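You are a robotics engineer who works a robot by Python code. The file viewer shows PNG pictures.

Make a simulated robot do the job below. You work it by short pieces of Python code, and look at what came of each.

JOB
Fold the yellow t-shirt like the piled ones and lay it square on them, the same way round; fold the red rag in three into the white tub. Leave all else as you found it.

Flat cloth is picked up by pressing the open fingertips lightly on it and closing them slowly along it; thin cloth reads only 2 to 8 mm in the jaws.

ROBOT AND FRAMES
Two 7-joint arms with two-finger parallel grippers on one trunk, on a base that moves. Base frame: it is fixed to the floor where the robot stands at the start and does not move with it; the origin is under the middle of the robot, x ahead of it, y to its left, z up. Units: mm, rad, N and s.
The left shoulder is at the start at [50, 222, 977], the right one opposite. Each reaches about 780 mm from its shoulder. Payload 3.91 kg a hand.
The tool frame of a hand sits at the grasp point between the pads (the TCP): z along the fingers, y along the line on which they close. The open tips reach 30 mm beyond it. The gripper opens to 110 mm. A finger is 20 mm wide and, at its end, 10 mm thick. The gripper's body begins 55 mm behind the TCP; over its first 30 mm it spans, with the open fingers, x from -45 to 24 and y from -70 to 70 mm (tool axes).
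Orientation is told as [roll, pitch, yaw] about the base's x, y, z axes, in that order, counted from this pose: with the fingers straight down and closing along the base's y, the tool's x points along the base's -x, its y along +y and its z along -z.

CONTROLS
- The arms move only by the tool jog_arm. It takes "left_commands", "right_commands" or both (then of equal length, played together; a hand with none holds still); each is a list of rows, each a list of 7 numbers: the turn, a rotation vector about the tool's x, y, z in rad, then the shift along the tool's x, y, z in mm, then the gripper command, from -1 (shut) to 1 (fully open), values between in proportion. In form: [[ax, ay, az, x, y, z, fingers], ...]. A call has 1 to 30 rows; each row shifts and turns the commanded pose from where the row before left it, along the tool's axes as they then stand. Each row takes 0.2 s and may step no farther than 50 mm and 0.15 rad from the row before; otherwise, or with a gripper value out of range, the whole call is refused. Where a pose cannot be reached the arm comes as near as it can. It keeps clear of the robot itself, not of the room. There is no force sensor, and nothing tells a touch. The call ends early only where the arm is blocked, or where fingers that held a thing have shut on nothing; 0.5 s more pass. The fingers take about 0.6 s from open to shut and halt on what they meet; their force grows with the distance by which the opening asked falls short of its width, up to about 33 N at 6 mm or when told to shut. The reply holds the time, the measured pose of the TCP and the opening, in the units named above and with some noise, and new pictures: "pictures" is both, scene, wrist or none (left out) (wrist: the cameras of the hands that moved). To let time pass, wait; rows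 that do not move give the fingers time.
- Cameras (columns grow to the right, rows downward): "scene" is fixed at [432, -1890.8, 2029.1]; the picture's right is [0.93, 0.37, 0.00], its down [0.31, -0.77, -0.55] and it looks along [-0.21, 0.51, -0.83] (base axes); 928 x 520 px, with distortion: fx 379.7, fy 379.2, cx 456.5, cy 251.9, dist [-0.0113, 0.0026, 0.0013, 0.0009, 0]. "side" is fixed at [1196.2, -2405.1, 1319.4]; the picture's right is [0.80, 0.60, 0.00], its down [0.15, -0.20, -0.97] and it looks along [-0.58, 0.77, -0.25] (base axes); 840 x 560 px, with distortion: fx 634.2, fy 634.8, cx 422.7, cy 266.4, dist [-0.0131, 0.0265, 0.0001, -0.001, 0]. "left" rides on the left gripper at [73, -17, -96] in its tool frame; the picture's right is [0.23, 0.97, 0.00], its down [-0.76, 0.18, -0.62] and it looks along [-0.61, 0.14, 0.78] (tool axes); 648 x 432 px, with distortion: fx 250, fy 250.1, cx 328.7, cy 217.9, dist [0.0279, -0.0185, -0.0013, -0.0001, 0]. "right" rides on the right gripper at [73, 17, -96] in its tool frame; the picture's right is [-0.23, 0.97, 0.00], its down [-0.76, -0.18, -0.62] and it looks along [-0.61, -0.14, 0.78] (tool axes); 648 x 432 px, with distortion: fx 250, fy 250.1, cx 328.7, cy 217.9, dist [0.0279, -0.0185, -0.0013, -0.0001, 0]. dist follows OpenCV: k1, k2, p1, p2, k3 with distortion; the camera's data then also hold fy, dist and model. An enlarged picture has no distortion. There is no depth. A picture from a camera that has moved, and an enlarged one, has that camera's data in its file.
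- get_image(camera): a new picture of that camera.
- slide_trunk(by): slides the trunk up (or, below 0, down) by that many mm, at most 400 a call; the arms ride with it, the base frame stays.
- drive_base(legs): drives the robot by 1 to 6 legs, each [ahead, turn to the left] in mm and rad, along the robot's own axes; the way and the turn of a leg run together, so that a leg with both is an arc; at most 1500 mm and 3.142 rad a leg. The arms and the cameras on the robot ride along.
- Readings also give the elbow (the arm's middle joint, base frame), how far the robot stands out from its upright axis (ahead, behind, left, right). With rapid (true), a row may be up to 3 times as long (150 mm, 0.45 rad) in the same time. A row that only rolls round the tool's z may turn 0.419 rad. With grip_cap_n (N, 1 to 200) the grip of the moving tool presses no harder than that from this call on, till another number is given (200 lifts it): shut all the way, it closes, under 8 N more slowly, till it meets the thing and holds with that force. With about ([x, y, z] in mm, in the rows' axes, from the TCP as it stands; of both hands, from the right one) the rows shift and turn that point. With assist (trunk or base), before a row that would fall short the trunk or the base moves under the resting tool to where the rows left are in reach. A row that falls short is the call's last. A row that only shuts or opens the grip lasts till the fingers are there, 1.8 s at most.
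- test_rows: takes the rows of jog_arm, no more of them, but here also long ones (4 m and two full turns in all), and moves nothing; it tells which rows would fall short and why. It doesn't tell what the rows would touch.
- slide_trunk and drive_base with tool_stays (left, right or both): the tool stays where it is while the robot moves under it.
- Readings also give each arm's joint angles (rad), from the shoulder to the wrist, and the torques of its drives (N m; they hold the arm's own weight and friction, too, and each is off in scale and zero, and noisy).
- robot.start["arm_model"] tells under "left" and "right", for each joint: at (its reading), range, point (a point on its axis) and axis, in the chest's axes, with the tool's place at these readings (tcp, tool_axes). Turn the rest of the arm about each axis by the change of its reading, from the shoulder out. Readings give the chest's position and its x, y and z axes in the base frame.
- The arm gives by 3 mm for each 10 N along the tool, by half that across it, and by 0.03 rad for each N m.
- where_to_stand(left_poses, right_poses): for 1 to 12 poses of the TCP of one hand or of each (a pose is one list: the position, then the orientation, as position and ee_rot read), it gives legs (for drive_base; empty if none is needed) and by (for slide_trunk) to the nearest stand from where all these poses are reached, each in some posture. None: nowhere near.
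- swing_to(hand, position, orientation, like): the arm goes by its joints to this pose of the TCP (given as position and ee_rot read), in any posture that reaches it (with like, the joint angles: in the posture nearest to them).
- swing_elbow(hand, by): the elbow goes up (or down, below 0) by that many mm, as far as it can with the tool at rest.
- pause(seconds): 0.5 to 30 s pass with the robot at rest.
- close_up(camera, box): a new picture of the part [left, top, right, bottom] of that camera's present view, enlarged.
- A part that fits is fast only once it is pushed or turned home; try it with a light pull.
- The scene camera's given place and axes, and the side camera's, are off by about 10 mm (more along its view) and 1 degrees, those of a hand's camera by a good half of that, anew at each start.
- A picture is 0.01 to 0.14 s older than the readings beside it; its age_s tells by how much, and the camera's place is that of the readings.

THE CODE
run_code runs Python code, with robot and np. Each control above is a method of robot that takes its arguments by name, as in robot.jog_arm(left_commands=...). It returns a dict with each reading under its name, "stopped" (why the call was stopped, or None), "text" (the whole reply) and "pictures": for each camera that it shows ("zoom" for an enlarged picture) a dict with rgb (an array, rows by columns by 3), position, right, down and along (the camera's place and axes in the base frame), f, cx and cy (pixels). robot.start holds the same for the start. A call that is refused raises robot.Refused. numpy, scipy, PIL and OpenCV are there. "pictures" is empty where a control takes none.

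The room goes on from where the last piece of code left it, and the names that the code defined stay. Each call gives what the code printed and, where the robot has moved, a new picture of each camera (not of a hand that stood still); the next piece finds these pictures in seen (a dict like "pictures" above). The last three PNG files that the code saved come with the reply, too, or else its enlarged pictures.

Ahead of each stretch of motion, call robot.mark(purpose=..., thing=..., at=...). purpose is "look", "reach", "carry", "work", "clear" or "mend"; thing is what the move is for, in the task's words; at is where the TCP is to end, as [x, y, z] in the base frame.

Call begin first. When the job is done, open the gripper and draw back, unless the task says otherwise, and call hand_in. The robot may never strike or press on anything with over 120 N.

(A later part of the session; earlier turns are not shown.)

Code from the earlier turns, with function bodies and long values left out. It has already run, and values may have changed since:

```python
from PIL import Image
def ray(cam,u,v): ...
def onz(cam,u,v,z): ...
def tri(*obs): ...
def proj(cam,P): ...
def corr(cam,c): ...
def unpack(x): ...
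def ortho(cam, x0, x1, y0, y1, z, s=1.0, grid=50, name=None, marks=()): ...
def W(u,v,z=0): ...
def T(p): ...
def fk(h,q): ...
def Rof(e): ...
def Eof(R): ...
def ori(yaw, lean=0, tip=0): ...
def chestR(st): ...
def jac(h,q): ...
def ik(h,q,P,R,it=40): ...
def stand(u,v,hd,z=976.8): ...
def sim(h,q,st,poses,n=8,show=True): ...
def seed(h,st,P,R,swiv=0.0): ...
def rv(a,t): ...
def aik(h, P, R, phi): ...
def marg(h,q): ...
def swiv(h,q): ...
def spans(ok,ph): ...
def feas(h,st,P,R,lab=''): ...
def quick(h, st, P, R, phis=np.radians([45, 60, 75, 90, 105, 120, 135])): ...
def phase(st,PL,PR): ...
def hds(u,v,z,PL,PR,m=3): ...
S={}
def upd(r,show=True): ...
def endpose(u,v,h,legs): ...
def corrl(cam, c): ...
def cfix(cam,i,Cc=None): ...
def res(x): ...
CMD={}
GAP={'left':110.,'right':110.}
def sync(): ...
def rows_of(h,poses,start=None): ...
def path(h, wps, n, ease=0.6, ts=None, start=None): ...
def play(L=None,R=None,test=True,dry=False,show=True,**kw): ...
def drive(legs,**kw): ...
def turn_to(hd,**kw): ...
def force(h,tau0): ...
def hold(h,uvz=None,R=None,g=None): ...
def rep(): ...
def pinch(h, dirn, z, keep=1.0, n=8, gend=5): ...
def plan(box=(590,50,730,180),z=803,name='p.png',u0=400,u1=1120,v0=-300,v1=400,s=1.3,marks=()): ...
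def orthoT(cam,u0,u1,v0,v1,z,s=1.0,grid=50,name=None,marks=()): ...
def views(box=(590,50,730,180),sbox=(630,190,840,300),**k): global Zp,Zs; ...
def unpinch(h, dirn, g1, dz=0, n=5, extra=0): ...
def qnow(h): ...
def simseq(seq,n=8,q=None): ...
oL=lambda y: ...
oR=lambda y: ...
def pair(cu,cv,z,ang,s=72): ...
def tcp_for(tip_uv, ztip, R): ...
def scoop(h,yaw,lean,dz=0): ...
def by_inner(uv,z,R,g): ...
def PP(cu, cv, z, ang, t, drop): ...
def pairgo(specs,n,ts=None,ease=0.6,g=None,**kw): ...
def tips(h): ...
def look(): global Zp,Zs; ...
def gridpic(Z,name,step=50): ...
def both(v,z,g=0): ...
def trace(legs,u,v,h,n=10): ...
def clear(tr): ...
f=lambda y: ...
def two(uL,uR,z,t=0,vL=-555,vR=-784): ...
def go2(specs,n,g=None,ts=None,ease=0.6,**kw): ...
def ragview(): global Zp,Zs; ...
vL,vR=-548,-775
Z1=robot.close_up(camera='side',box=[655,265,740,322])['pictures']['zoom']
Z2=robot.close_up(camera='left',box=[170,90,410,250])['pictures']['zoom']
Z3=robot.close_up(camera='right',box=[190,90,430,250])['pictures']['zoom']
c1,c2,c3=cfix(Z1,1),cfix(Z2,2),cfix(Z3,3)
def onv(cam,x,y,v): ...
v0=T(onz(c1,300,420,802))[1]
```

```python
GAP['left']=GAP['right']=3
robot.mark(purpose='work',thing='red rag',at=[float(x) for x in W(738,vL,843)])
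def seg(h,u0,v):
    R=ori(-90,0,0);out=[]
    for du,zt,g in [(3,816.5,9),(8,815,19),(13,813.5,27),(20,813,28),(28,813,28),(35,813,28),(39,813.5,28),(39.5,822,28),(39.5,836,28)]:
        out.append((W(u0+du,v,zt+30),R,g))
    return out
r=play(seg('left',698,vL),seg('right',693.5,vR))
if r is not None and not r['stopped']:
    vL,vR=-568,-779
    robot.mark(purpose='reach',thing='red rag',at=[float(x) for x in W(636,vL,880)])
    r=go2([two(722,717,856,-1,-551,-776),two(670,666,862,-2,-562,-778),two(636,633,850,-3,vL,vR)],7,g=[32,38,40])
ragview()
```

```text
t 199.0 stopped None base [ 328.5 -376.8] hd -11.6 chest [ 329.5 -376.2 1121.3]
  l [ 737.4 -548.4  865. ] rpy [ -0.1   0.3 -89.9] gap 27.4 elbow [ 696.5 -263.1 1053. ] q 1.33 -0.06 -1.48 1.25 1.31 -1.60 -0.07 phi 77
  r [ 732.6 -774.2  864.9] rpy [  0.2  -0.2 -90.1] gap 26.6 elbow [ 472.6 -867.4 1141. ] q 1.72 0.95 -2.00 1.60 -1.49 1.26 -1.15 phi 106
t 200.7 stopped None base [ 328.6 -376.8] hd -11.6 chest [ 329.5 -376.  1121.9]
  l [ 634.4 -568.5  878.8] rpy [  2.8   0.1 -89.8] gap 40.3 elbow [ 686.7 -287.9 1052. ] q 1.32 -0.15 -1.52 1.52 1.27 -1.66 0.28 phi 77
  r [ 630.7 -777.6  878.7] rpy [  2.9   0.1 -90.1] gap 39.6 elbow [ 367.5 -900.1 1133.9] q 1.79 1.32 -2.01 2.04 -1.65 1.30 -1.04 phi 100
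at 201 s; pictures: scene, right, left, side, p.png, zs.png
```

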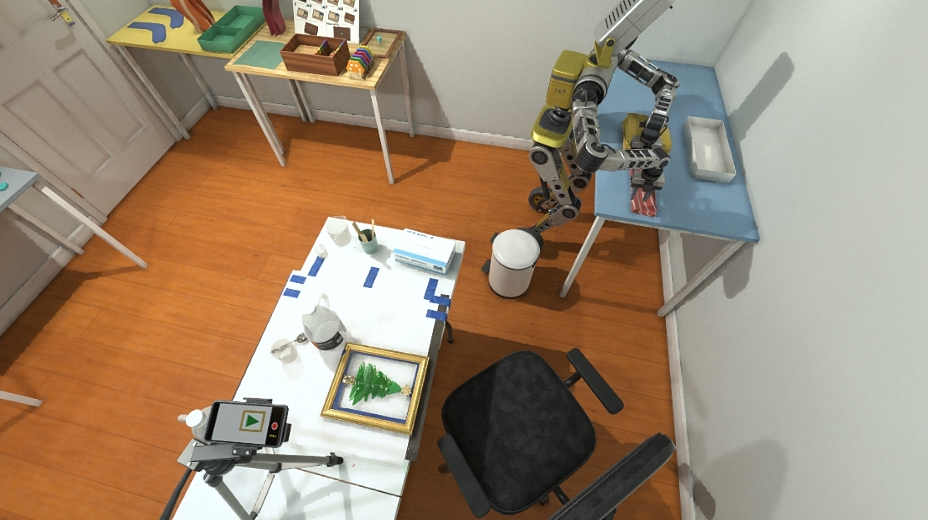

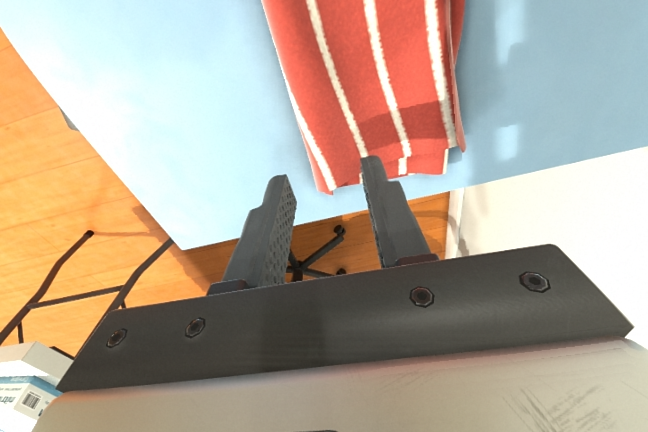

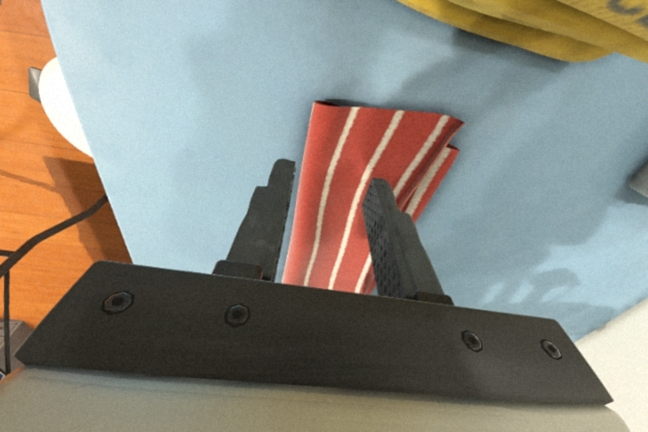

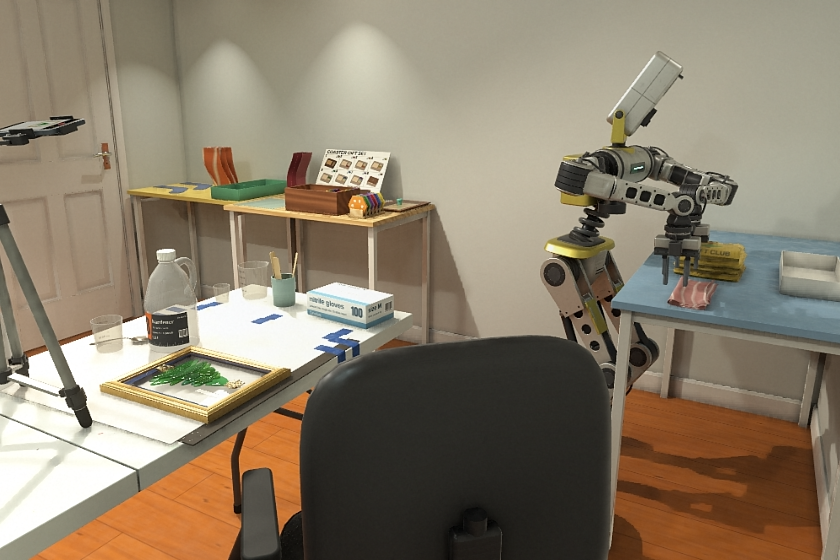

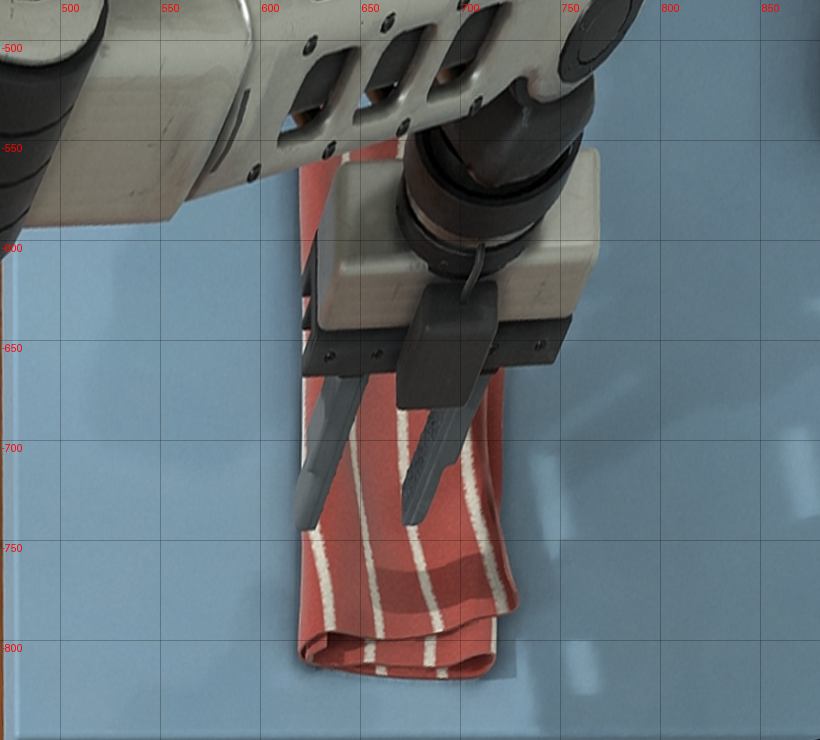

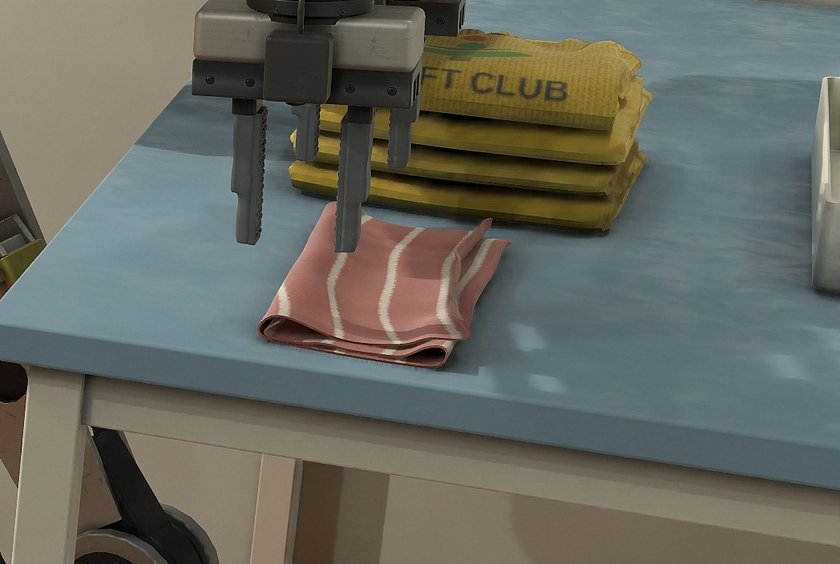

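```python
Z1=robot.close_up(camera='side',box=[655,265,740,322])['pictures']['zoom'];Image.fromarray(Z1['rgb']).save('a.png')
Z2=robot.close_up(camera='left',box=[260,70,500,230])['pictures']['zoom'];Image.fromarray(Z2['rgb']).save('b.png')
Z3=robot.close_up(camera='right',box=[230,20,500,200])['pictures']['zoom'];Image.fromarray(Z3['rgb']).save('c.png')
```

```text
at 201 s; pictures: a.png, b.png, c.png
```

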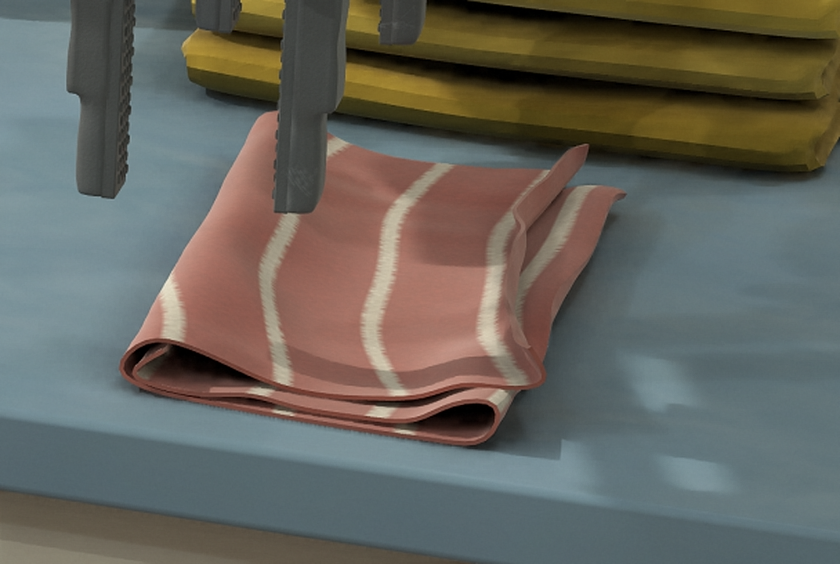

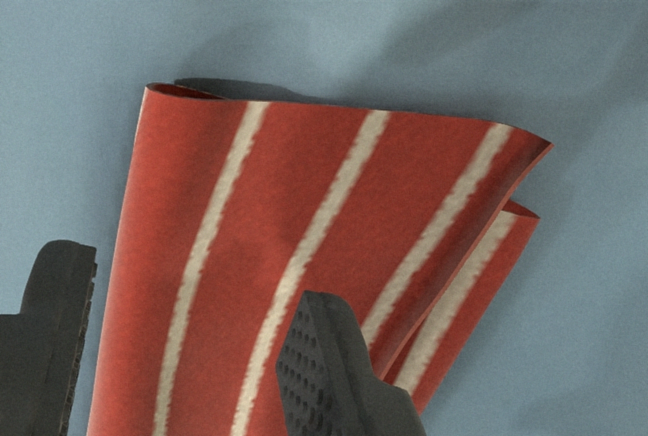

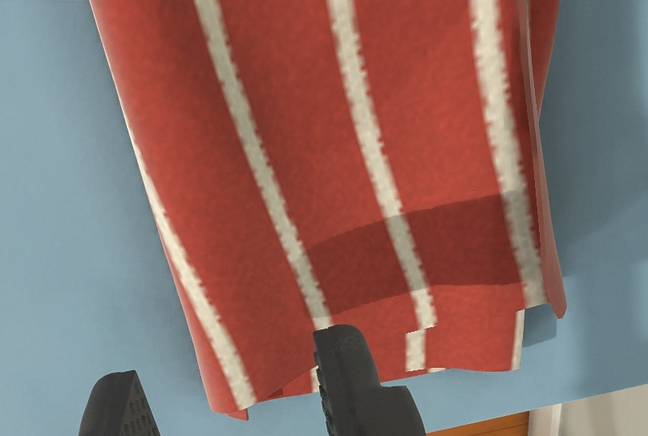

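```python
c1,c2,c3=cfix(Z1,1),cfix(Z2,2),cfix(Z3,3)
print('near fold L', [T(onz(c2,x,y,811)).round(1) for x,y in [(146,87),(116,250),(100,345),(88,430)]])
print('near fold R', [T(onz(c3,x,y,811)).round(1) for x,y in [(210,410),(175,290),(135,150),(90,0)]])
print('edge L',T(tri((c1,587,146),(c2,553,145))[0]),'far fold L',T(tri((c1,626,194),(c2,539,217))[0]))
Zt=cfix(robot.close_up(camera='scene',box=[665,105,765,195])['pictures']['zoom'],0)
orthoT(Zt,840,1100,-600,-140,855,2,name='a.png')
orthoT(Zt,840,1100,-600,-140,804,2,name='b.png')
Zts=cfix(robot.close_up(camera='side',box=[750,235,840,305])['pictures']['zoom'],1);Image.fromarray(Zts['rgb']).save('c.png')
```

```text
near fold L [array([ 620.2, -536.9,  811. ]), array([ 620.2, -576.6,  811. ]), array([ 620.6, -606.1,  811. ]), array([ 621.8, -638.3,  811. ])]
near fold R [array([ 619.1, -804.4,  811. ]), array([ 619.6, -765.1,  811. ]), array([ 620.3, -730.2,  811. ]), array([ 620.4, -701.6,  811. ])]
edge L [ 713.4 -528.3  814.6] far fold L [ 726.5 -547.6  806. ]
at 201 s; pictures: a.png, b.png, c.png
```

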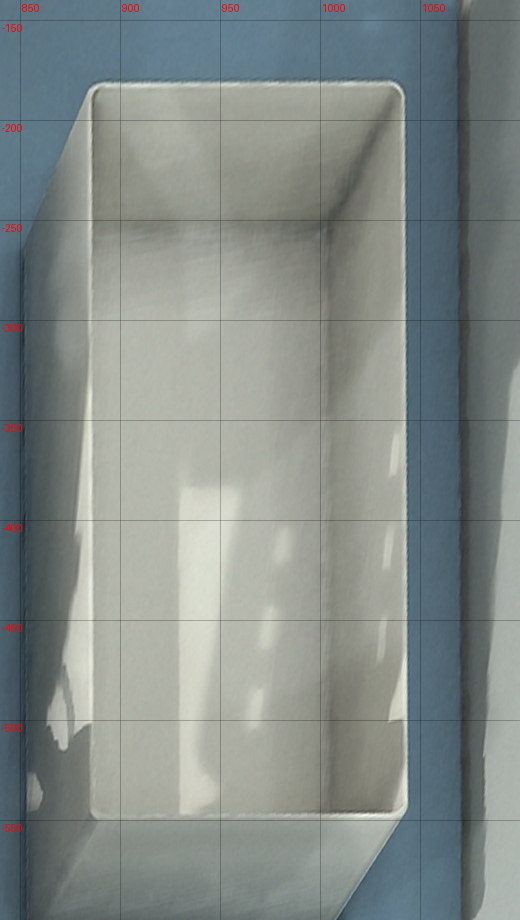

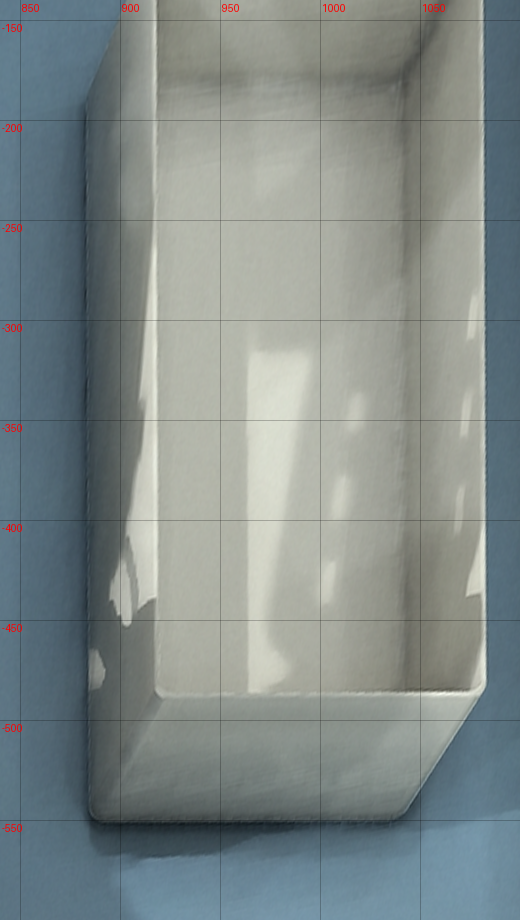

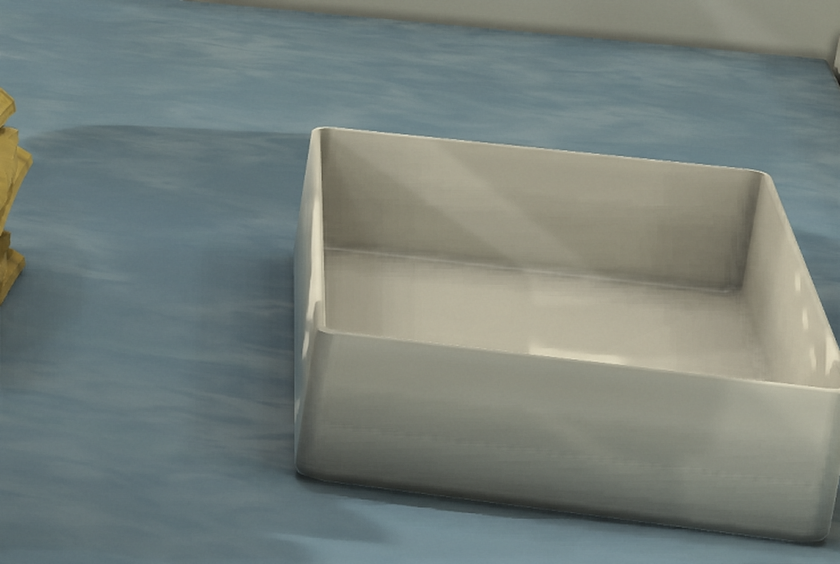

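```python
t0={h:np.array(S[h+'_joint torques']) for h in('left','right')}
robot.mark(purpose='reach',thing='red rag',at=[float(x) for x in W(628,vL,832)])
r=go2([two(631,630,825,-5,vL,vR),two(631,630,802.6,-5,vL,vR)],7,g=[33,33])
rep()
Z1=robot.close_up(camera='side',box=[640,265,725,322])['pictures']['zoom'];Image.fromarray(Z1['rgb']).save('a.png')
Z2=robot.close_up(camera='left',box=[230,90,440,230])['pictures']['zoom'];Image.fromarray(Z2['rgb']).save('b.png')
Z3=robot.close_up(camera='right',box=[220,90,445,240])['pictures']['zoom'];Image.fromarray(Z3['rgb']).save('c.png')
```

```text
t 202.5 stopped None base [ 328.5 -376.8] hd -11.6 chest [ 329.3 -375.8 1122. ]
  l [ 628.2 -568.5  832.2] rpy [  4.8   0.1 -89.9] gap 33.3 elbow [ 679.4 -288.8 1030. ] q 1.25 -0.16 -1.61 1.50 1.18 -1.59 0.30 phi 77
  r [ 627.5 -778.   832.3] rpy [  4.8   0.1 -90.1] gap 33.7 elbow [ 370.7 -899.5 1123. ] q 1.68 1.31 -2.05 2.03 -1.76 1.15 -1.01 phi 104
l cmd 832.5 z 832.2 F [ 2.6 -0.5  2.4] | r cmd 832.5 z 832.3 F [ 0.4 -0.6  2. ]
at 203 s; pictures: scene, right, left, side, a.png, b.png, c.png
```

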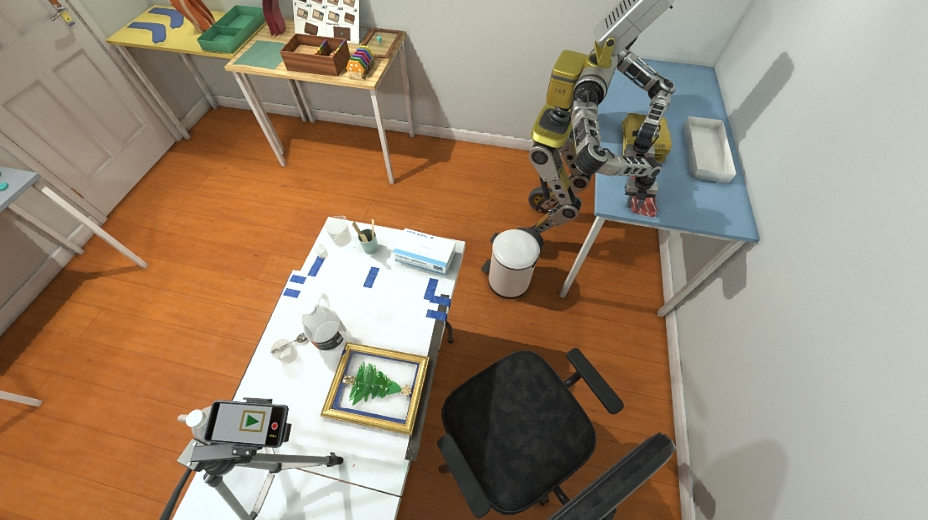

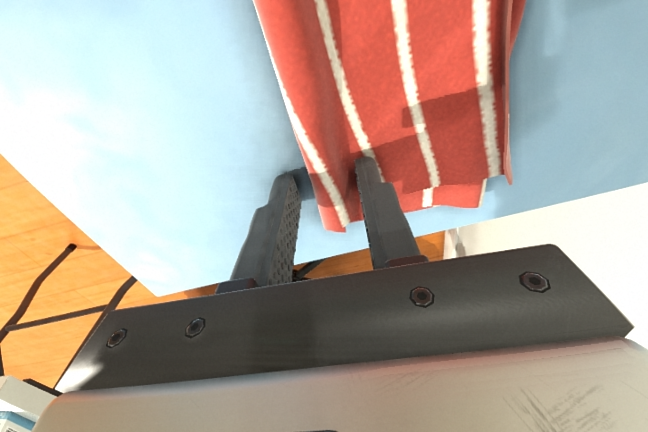

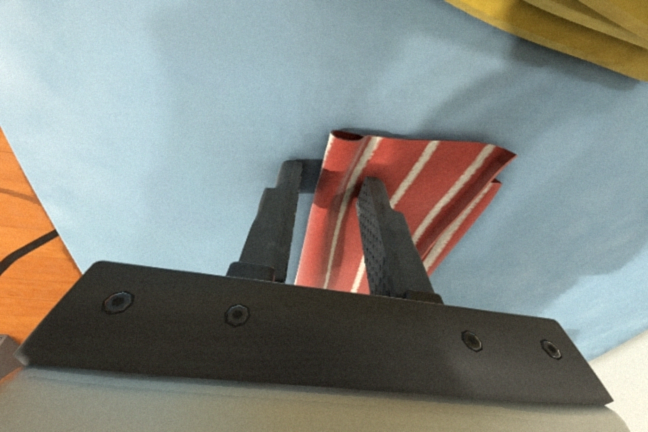

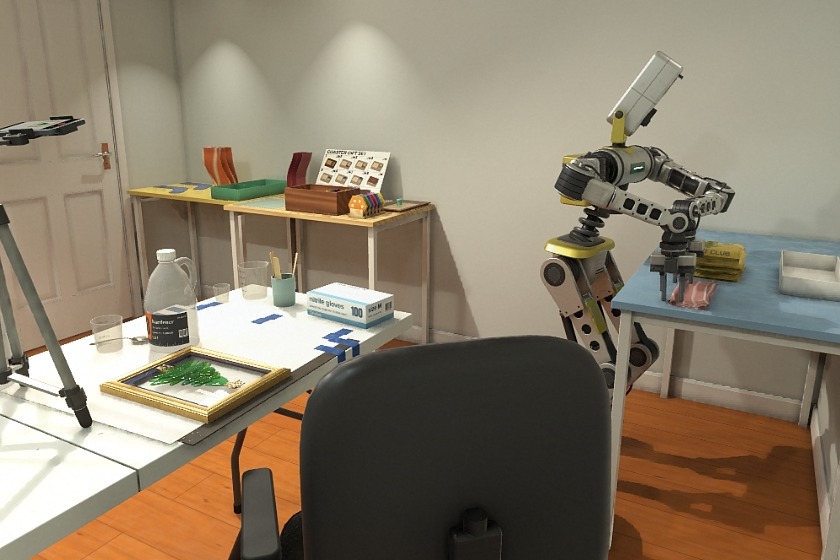

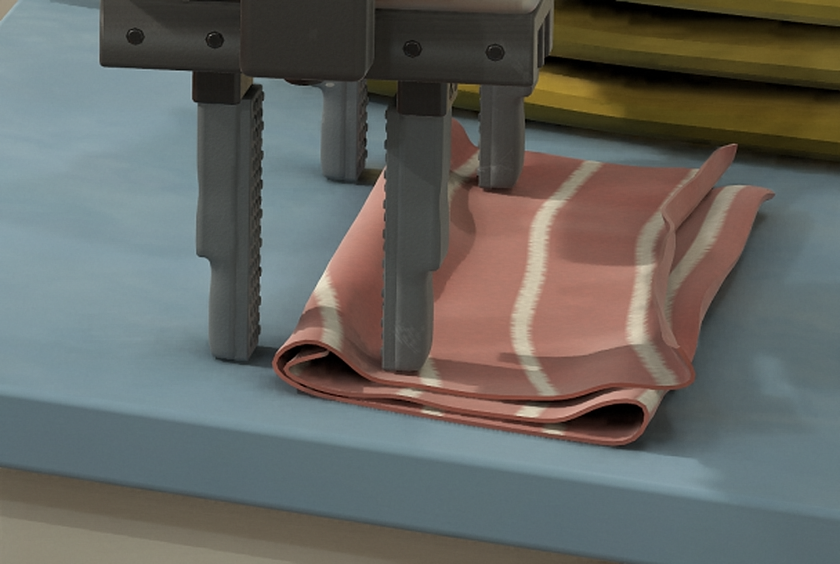

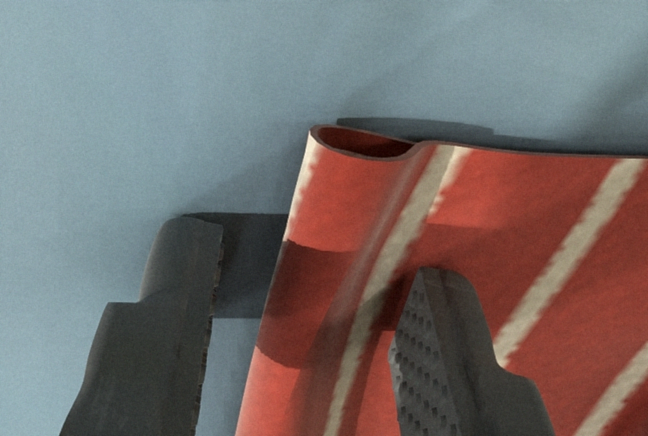

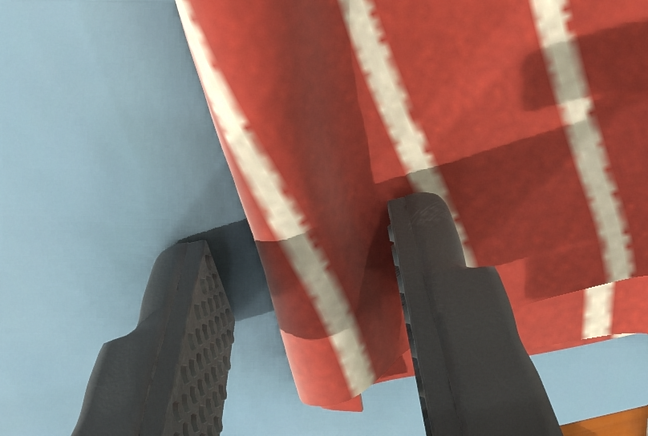

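```python
robot.mark(purpose='reach',thing='red rag',at=[float(x) for x in W(642,vL,831)])
def pin3(h):
    p=T(CMD[h][0]);g0=GAP[h];out=[]
    for g,z in [(28,831.6),(23,831.2),(18,831.0),(13,830.8),(8,830.6),(0,830.6),(0,830.6)]:
        out.append((W(p[0]+(g0-max(g,6))/2,p[1],z),CMD[h][1],g))
    return out
r=play(pin3('left'),pin3('right'))
rep()
Z1=robot.close_up(camera='side',box=[640,265,725,322])['pictures']['zoom'];Image.fromarray(Z1['rgb']).save('a.png')
Z2=robot.close_up(camera='left',box=[230,90,440,230])['pictures']['zoom'];Image.fromarray(Z2['rgb']).save('b.png')
Z3=robot.close_up(camera='right',box=[220,90,445,240])['pictures']['zoom'];Image.fromarray(Z3['rgb']).save('c.png')
```

```text
t 204.2 stopped None base [ 328.5 -376.8] hd -11.6 chest [ 328.7 -375.5 1123.1]
  l [ 640.8 -569.5  832.9] rpy [  4.9  -0.2 -90. ] gap 7.8 elbow [ 680.9 -286.  1032. ] q 1.25 -0.15 -1.60 1.47 1.18 -1.58 0.26 phi 77
  r [ 640.8 -777.   832.1] rpy [  5.4   0.  -90.1] gap 8.9 elbow [ 383.  -898.4 1127. ] q 1.69 1.26 -2.08 1.99 -1.75 1.12 -1.01 phi 105
l cmd 830.6 z 832.9 F [ 0.2 -1.5  6.6] | r cmd 830.6 z 832.1 F [-1.7  1.9  7.2]
at 204 s; pictures: scene, right, left, side, a.png, b.png, c.png
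```

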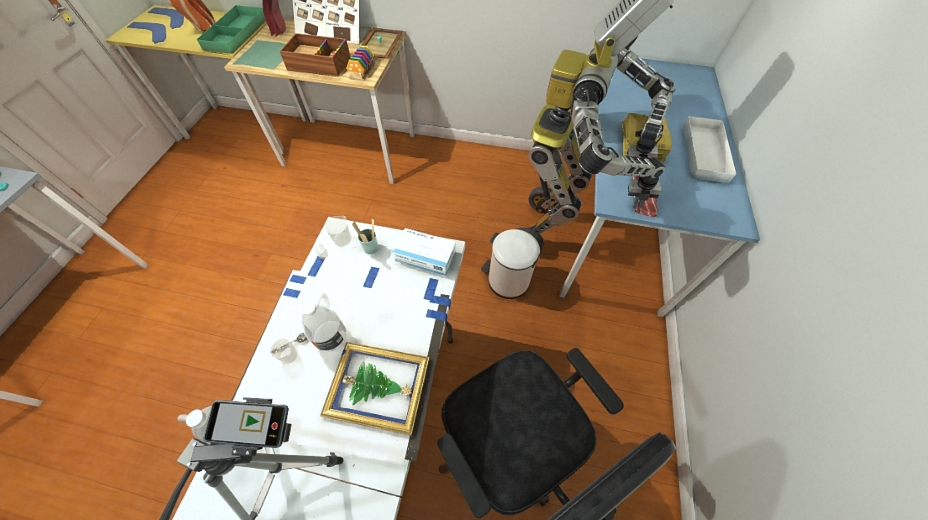

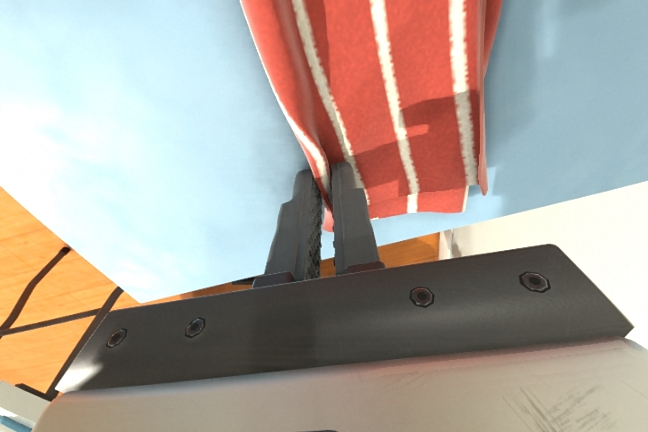

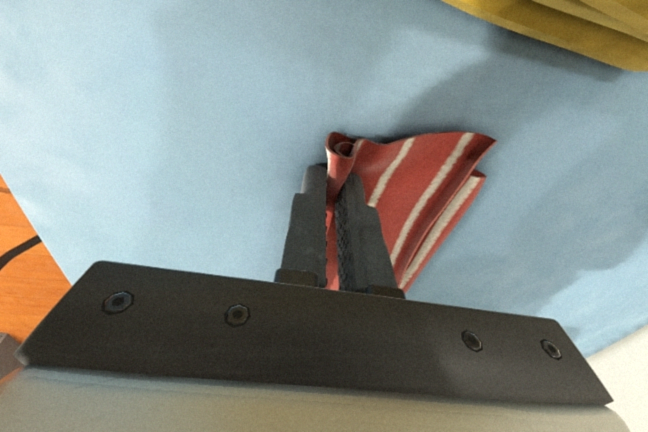

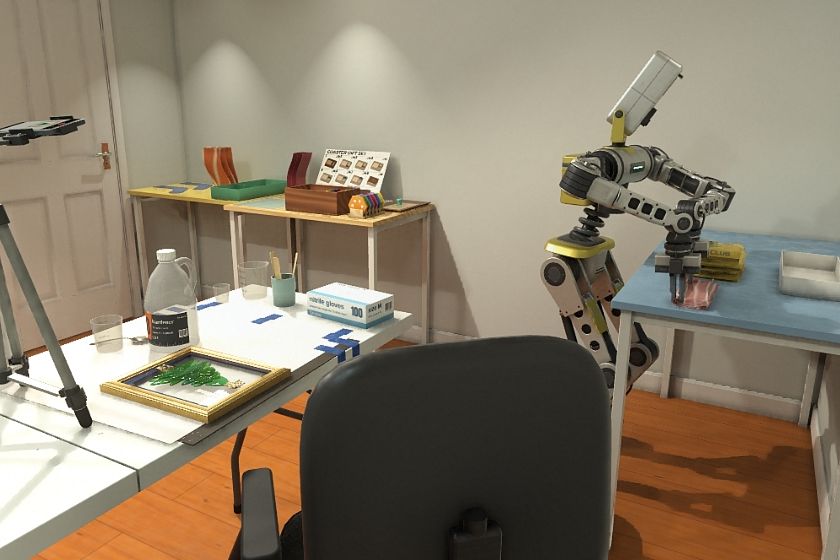

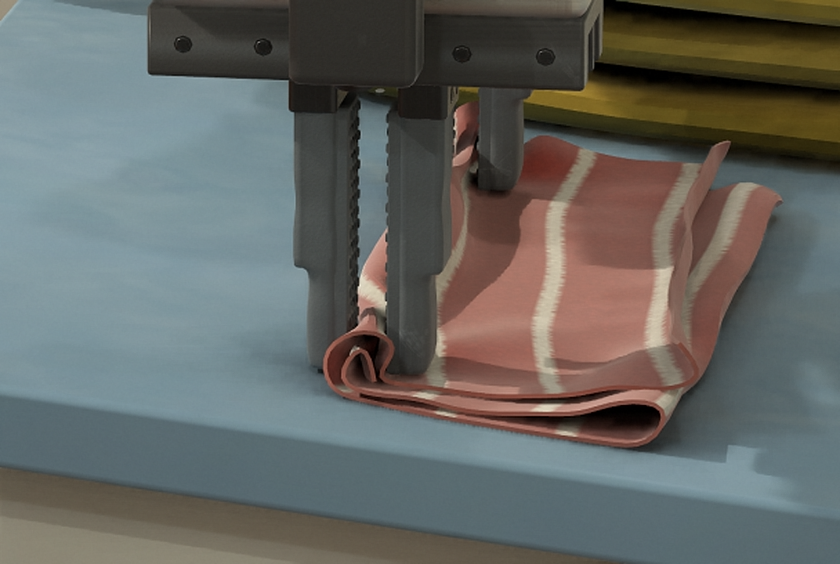

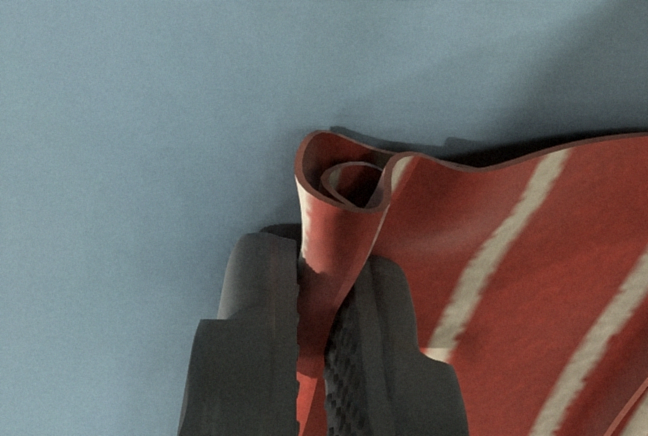

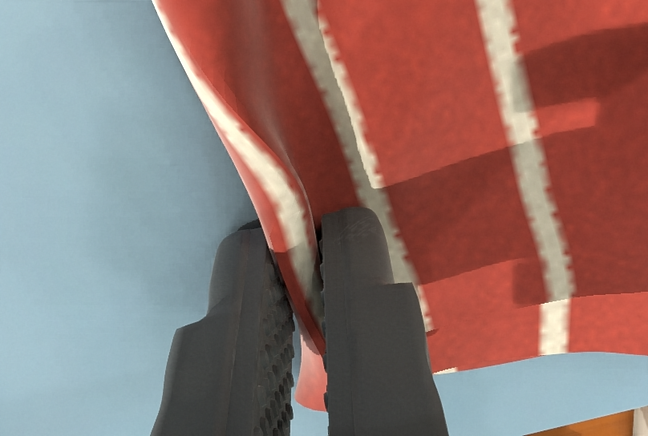

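```python
def tw(u,z,t,dv):return two(u,u,z,t,vL+dv,vR+dv)
for tilt in(-15,-25):
    print('tilt',tilt)
    seq=[tw(690,885,-8,0),tw(790,985,-12,15),tw(900,1000,tilt+3,150),tw(985,960,tilt,309),tw(990,890,tilt,309),tw(965,840,tilt+3,309),tw(938,812,-12,309),tw(925,812,0,309)]
    simseq([(None,*s) for s in seq])
```

```text
tilt -15
hd -12 l [ 685.8 -568.   914.7] err 0 margin 0.26 j2 q 1.42 -0.13 -1.48 1.45 1.27 -1.69 0.18 elbow [ 694. -282. 1080.] maxv -282 phi 79
hd -12 r [ 685.8 -779.   914.7] err 0 margin 0.50 j3 q 1.84 1.20 -1.97 1.91 -1.59 1.28 -1.07 elbow [ 398. -893. 1149.] maxv -893 phi 99
hd -12 l [ 783.8 -553.  1014.3] err 0 margin 0.25 j6 q 1.62 -0.10 -1.36 1.19 1.33 -1.76 -0.13 elbow [ 701. -274. 1142.] maxv -273 phi 82
hd -12 r [ 783.8 -764.  1014.3] err 0 margin 0.61 j6 q 1.94 0.91 -1.85 1.54 -1.43 1.40 -1.16 elbow [ 472. -859. 1189.] maxv -859 phi 98
hd -12 l [ 893.8 -418.  1029.3] err 0 margin 0.25 j6 q 1.63 0.25 -1.34 1.19 1.34 -1.73 -0.47 elbow [ 720. -172. 1145.] maxv -172 phi 80
hd -12 r [ 893.8 -629.  1029.3] err 0 margin 0.59 j6 q 1.86 0.34 -1.80 1.03 -1.37 1.42 -1.11 elbow [ 588. -739. 1200.] maxv -739 phi 104
hd -12 l [ 977.2 -259.   989. ] err 0 margin 0.29 j6 q 1.55 0.57 -1.35 1.13 1.28 -1.56 -0.83 elbow [ 707.  -80. 1122.] maxv -80 phi 79
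hd -12 r [ 977.2 -470.   989. ] err 22 margin 0.10 j2 q 1.64 -0.30 -1.41 0.20 -1.74 1.35 -1.27 elbow [ 627. -555. 1147.] maxv -555 phi 83
hd -12 l [ 982.2 -259.   919. ] err 0 margin 0.46 j6 q 1.43 0.56 -1.38 1.11 1.24 -1.43 -0.83 elbow [ 706.  -81. 1091.] maxv -79 phi 81
hd -12 r [ 982.2 -470.   919. ] err 24 margin 0.10 j2 q 1.52 -0.30 -1.48 0.20 -1.74 1.22 -1.26 elbow [ 627. -555. 1112.] maxv -555 phi 84
hd -12 l [ 958.8 -259.   869.3] err 0 margin 0.58 j6 q 1.35 0.59 -1.40 1.17 1.23 -1.39 -0.78 elbow [ 700.  -72. 1069.] maxv -72 phi 82
hd -12 r [ 958.8 -470.   869.3] err 23 margin 0.10 j2 q 1.44 -0.30 -1.50 0.20 -1.74 1.22 -1.26 elbow [ 625. -555. 1089.] maxv -555 phi 83
hd -12 l [ 931.8 -259.   841.3] err 0 margin 0.62 j6 q 1.28 0.65 -1.42 1.31 1.20 -1.35 -0.69 elbow [ 690.  -55. 1056.] maxv -55 phi 83
hd -12 r [ 931.8 -470.   841.3] err 18 margin 0.05 j2 q 1.39 -0.24 -1.56 0.38 -1.78 1.24 -1.12 elbow [ 625. -570. 1071.] maxv -532 phi 85
hd -12 l [ 925. -259.  842.] err 0 margin 0.51 j6 q 1.31 0.56 -1.40 1.11 1.36 -1.50 -0.83 elbow [ 700.  -80. 1058.] maxv -58 phi 82
hd -12 r [ 925. -470.  842.] err 20 margin 0.09 j2 q 1.35 -0.31 -1.16 0.24 -2.09 1.41 -1.24 elbow [ 622. -552. 1071.] maxv -550 phi 62
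tilt -25
hd -12 l [ 685.8 -568.   914.7] err 0 margin 0.26 j2 q 1.42 -0.13 -1.48 1.45 1.27 -1.69 0.18 elbow [ 694. -282. 1080.] maxv -282 phi 79
hd -12 r [ 685.8 -779.   914.7] err 0 margin 0.50 j3 q 1.84 1.20 -1.97 1.91 -1.59 1.28 -1.07 elbow [ 398. -893. 1149.] maxv -893 phi 99
hd -12 l [ 783.8 -553.  1014.3] err 0 margin 0.25 j6 q 1.62 -0.10 -1.36 1.19 1.33 -1.76 -0.13 elbow [ 701. -274. 1142.] maxv -273 phi 82
hd -12 r [ 783.8 -764.  1014.3] err 0 margin 0.61 j6 q 1.94 0.91 -1.85 1.54 -1.43 1.40 -1.16 elbow [ 472. -859. 1189.] maxv -859 phi 98
hd -12 l [ 888.8 -418.  1027.8] err 0 margin 0.26 j6 q 1.63 0.32 -1.38 1.39 1.22 -1.66 -0.34 elbow [ 720. -153. 1143.] maxv -153 phi 83
hd -12 r [ 888.8 -629.  1027.8] err 0 margin 0.63 j6 q 1.88 0.47 -1.81 1.29 -1.50 1.24 -0.95 elbow [ 567. -772. 1202.] maxv -772 phi 104
hd -12 l [ 972.3 -259.   987.2] err 0 margin 0.37 j6 q 1.54 0.67 -1.39 1.36 1.17 -1.44 -0.69 elbow [ 697.  -51. 1118.] maxv -51 phi 82
hd -12 r [ 972.3 -470.   987.2] err 0 margin 0.22 j2 q 1.70 -0.18 -1.79 0.53 -1.51 1.18 -1.03 elbow [ 629. -590. 1157.] maxv -590 phi 105
hd -12 l [ 977.3 -259.   917.2] err 0 margin 0.58 j6 q 1.42 0.66 -1.44 1.34 1.10 -1.30 -0.66 elbow [ 695.  -52. 1088.] maxv -50 phi 84
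hd -12 r [ 977.3 -470.   917.2] err 0 margin 0.18 j2 q 1.57 -0.22 -1.83 0.44 -1.55 1.07 -1.06 elbow [ 630. -577. 1117.] maxv -577 phi 104
hd -12 l [ 953.8 -259.   867.8] err 0 margin 0.71 j6 q 1.34 0.68 -1.46 1.39 1.09 -1.27 -0.61 elbow [ 689.  -46. 1069.] maxv -46 phi 85
hd -12 r [ 953.8 -470.   867.8] err 0 margin 0.19 j2 q 1.51 -0.15 -1.87 0.61 -1.58 1.04 -0.95 elbow [ 631. -599. 1101.] maxv -581 phi 105
hd -12 l [ 931.8 -259.   841.3] err 0 margin 0.67 j6 q 1.31 0.65 -1.46 1.31 1.22 -1.33 -0.68 elbow [ 691.  -55. 1060.] maxv -47 phi 85
hd -12 r [ 931.8 -470.   841.3] err 0 margin 0.15 j2 q 1.44 -0.25 -1.83 0.38 -1.50 1.18 -1.12 elbow [ 627. -570. 1082.] maxv -570 phi 102
hd -12 l [ 925. -259.  842.] err 0 margin 0.53 j6 q 1.32 0.56 -1.44 1.11 1.38 -1.48 -0.83 elbow [ 701.  -80. 1062.] maxv -57 phi 84
hd -12 r [ 925. -470.  842.] err 20 margin 0.09 j2 q 1.46 -0.31 -2.05 0.24 -1.17 1.30 -1.23 elbow [ 624. -552. 1084.] maxv -550 phi 115
at 204 s; pictures: none, as the robot has not moved
```

```python
print({k:v for k,v in S.items() if k not in('pictures','text')})
Zb=cfix(robot.close_up(camera='scene',box=[470,140,640,310])['pictures']['zoom'],0);Image.fromarray(Zb['rgb']).save('a.png')
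orthoT(Zb,-300,700,-1000,100,60,0.8,100,name='b.png')
```

```text
{'stopped': None, 't': 204.2, 'left_position': [718.8, -467.3, 832.9], 'left_ee_rot': [0.085, -0.003, -1.421], 'left_finger_gap': 7.8, 'left_joint angles': [1.255, -0.15, -1.602, 1.473, 1.176, -1.576, 0.26], 'left_joint torques': [7.64, -0.13, 4.87, 1.38, -0.24, -0.36, -0.22], 'left_elbow': [716.0, -181.0, 1032.0], 'right_position': [749.8, -672.4, 832.1], 'right_ee_rot': [0.094, 0.0, -1.422], 'right_finger_gap': 8.9, 'right_joint angles': [1.693, 1.265, -2.075, 1.99, -1.752, 1.122, -1.011], 'right_joint torques': [9.59, -1.1, 6.06, -1.13, -0.29, -0.14, 0.06], 'right_elbow': [513.0, -831.0, 1127.0], 'trunk travel left (down, up)': [-364.0, 119.0], 'robot x, y, heading': [381.1, -323.4, -0.052], 'stands out': [440.0, 290.0, 290.0, 570.0], 'chest position': [381.2, -322.1, 1123.1], 'chest axes': [[0.9987, -0.0502, 0.0011], [0.0502, 0.9987, -0.0005], [-0.0011, 0.0005, 1.0]], "left joints allow a turn about the tool's z of": [3.316, -3.142], "right joints allow a turn about the tool's z of": [4.014, -1.92], 'stopped in leg 1': "the robot was blocked (the scanner: something stands in the base's way); the commanded pose is now the measured one", 'stopped in leg 2': "the robot was blocked (the scanner: something stands in the base's way); the commanded pose is now the measured one"}
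at 204 s; pictures: a.png, b.png
```

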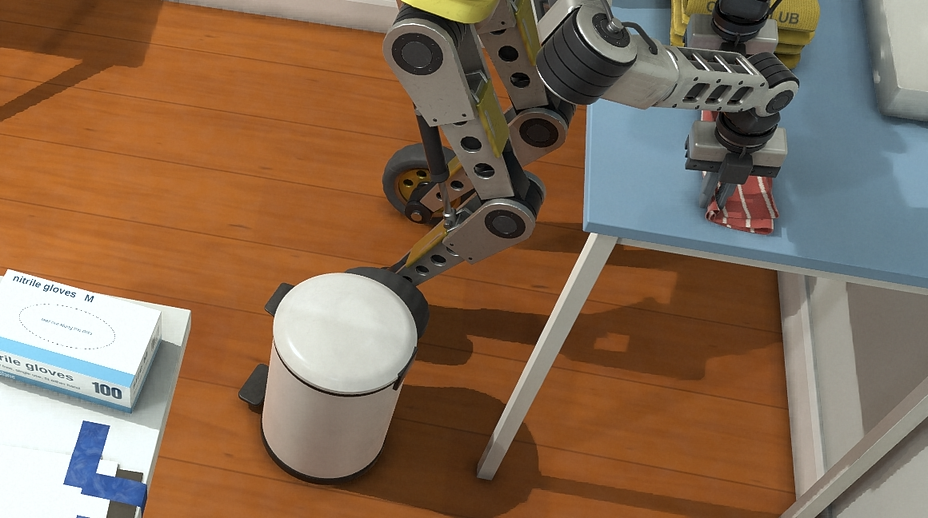

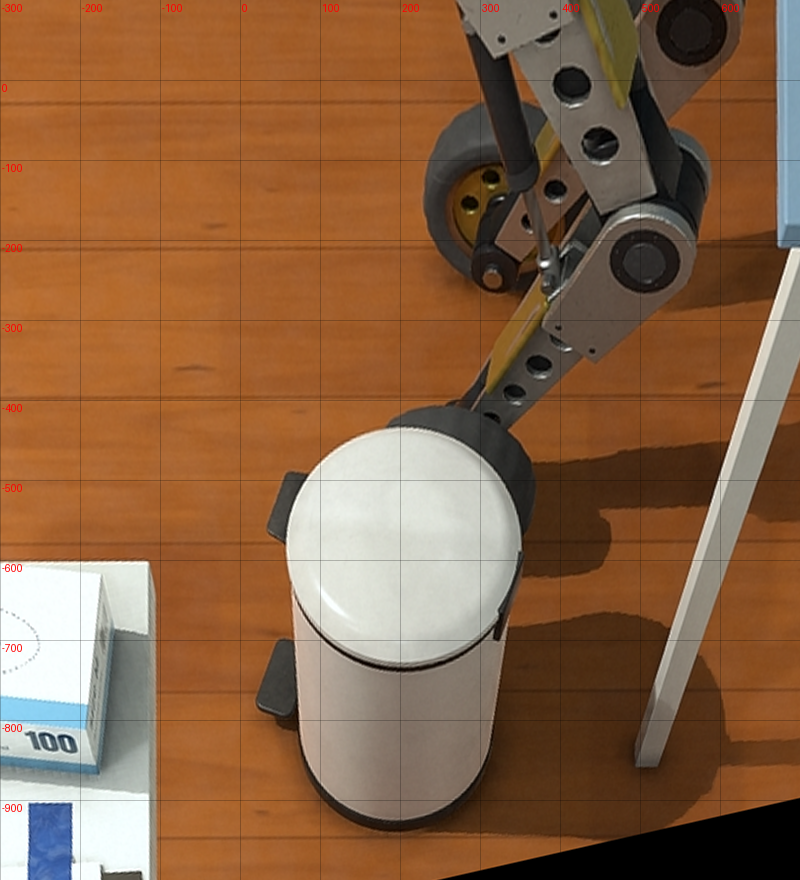

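```python
DV=305
robot.mark(purpose='carry',thing='red rag',at=[float(x) for x in W(930,vL+DV,843)])
r=go2([tw(650,835,-5,0),tw(682,880,-7,0),tw(735,935,-10,2),tw(815,985,-16,30),tw(900,995,-23,150),tw(960,978,-27,275),tw(978,955,-28,DV)],26)
Z1=robot.close_up(camera='side',box=[720,170,840,305])['pictures']['zoom'];Image.fromarray(Z1['rgb']).save('a.png')
Z0=robot.close_up(camera='scene',box=[650,85,770,200])['pictures']['zoom'];Image.fromarray(Z0['rgb']).save('b.png')
```

```text
t 210.0 stopped None base [ 328.5 -376.8] hd -11.6 chest [ 329.6 -376.  1121.7]
  l [ 963.3 -262.9  979.7] rpy [ 27.7   0.3 -89.8] gap 3.3 elbow [ 693.3  -43.2 1112. ] q 1.52 0.70 -1.40 1.46 1.12 -1.42 -0.61 phi 83
  r [ 964.7 -473.6  980.4] rpy [ 28.1   0.  -90.3] gap 3.3 elbow [ 628.8 -624.  1162. ] q 1.72 -0.07 -1.82 0.78 -1.59 1.11 -0.87 phi 107
at 210 s; pictures: scene, right, left, side, a.png, b.png
```

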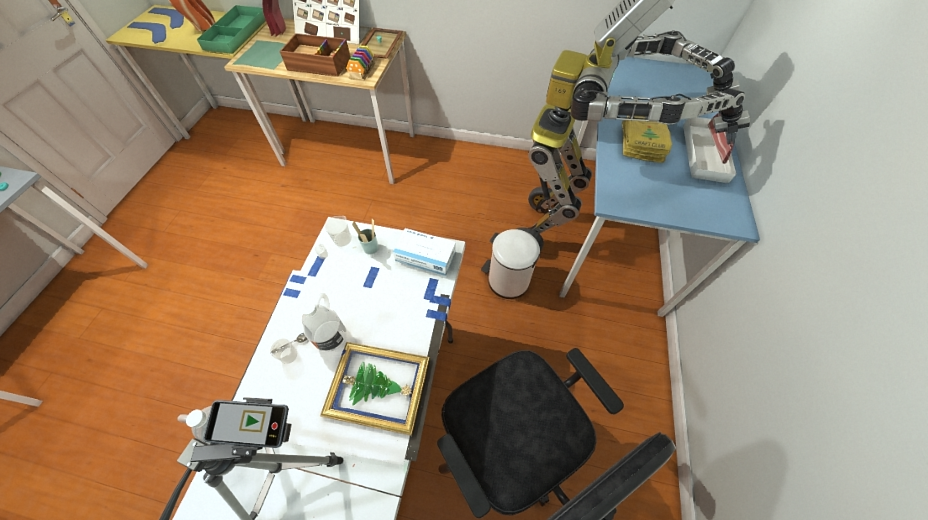

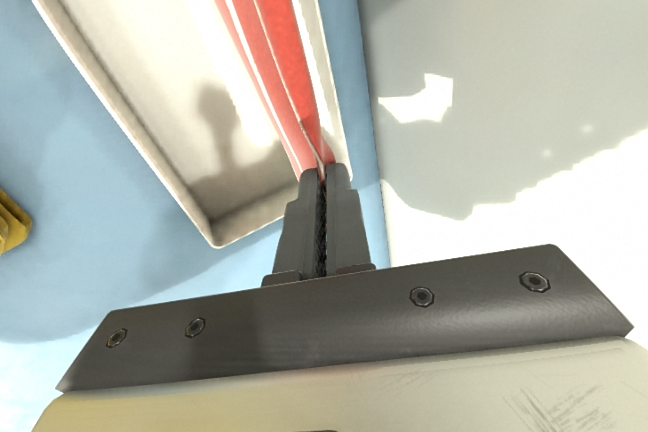

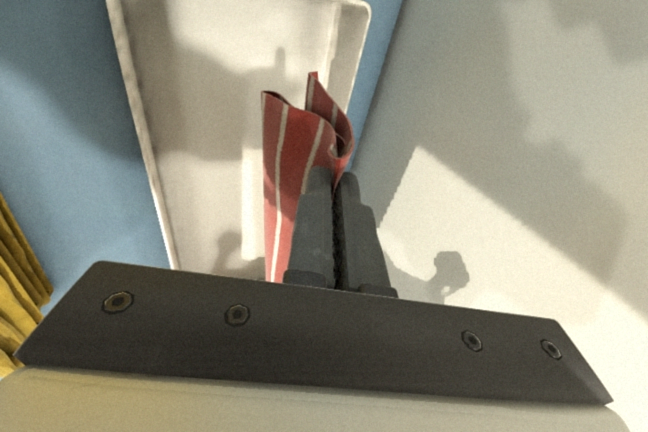

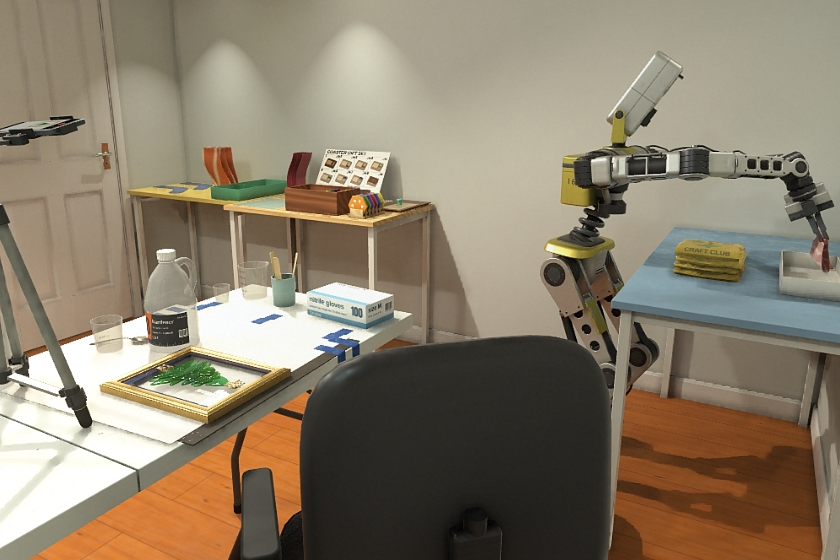

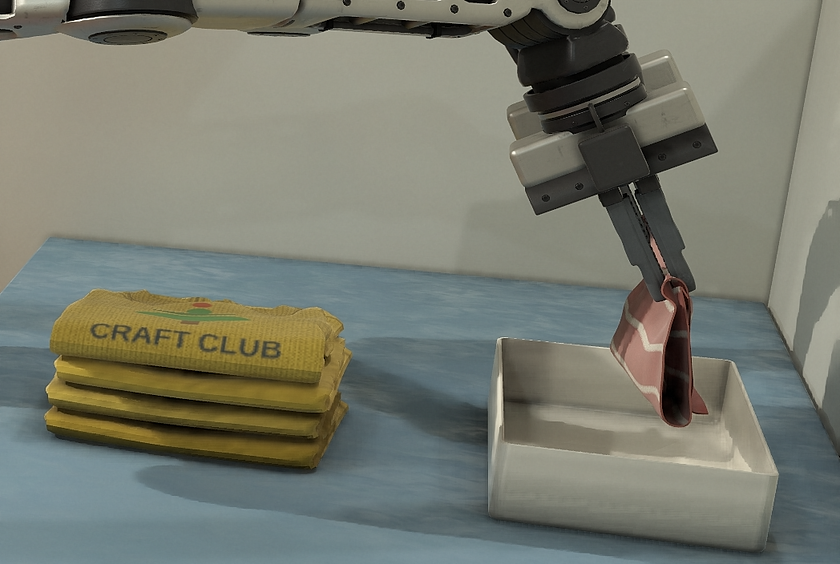

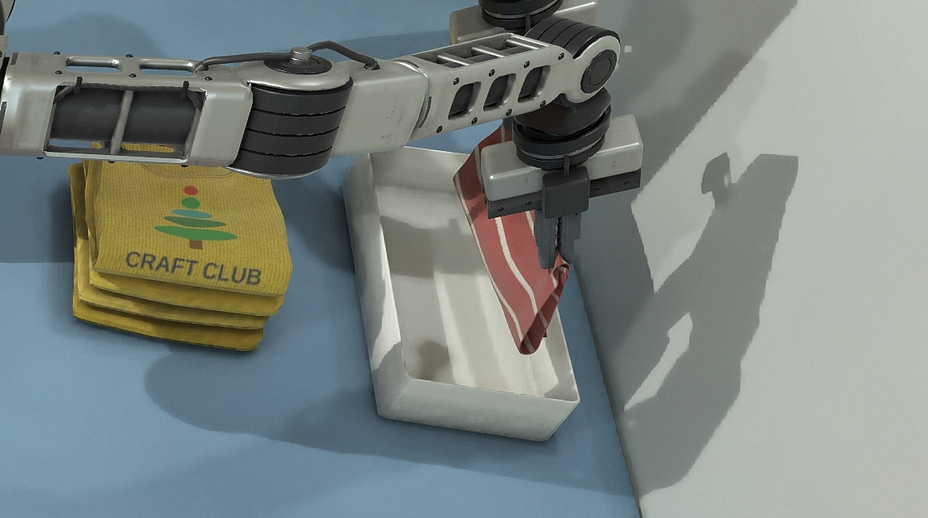

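```python
Z1=robot.close_up(camera='side',box=[780,225,840,285])['pictures']['zoom'];Image.fromarray(Z1['rgb']).save('a.png')
Z2=robot.close_up(camera='left',box=[220,55,420,205])['pictures']['zoom'];Image.fromarray(Z2['rgb']).save('b.png')
Z0=robot.close_up(camera='scene',box=[695,110,755,170])['pictures']['zoom'];Image.fromarray(Z0['rgb']).save('c.png')
```

```text
at 210 s; pictures: a.png, b.png, c.png
```

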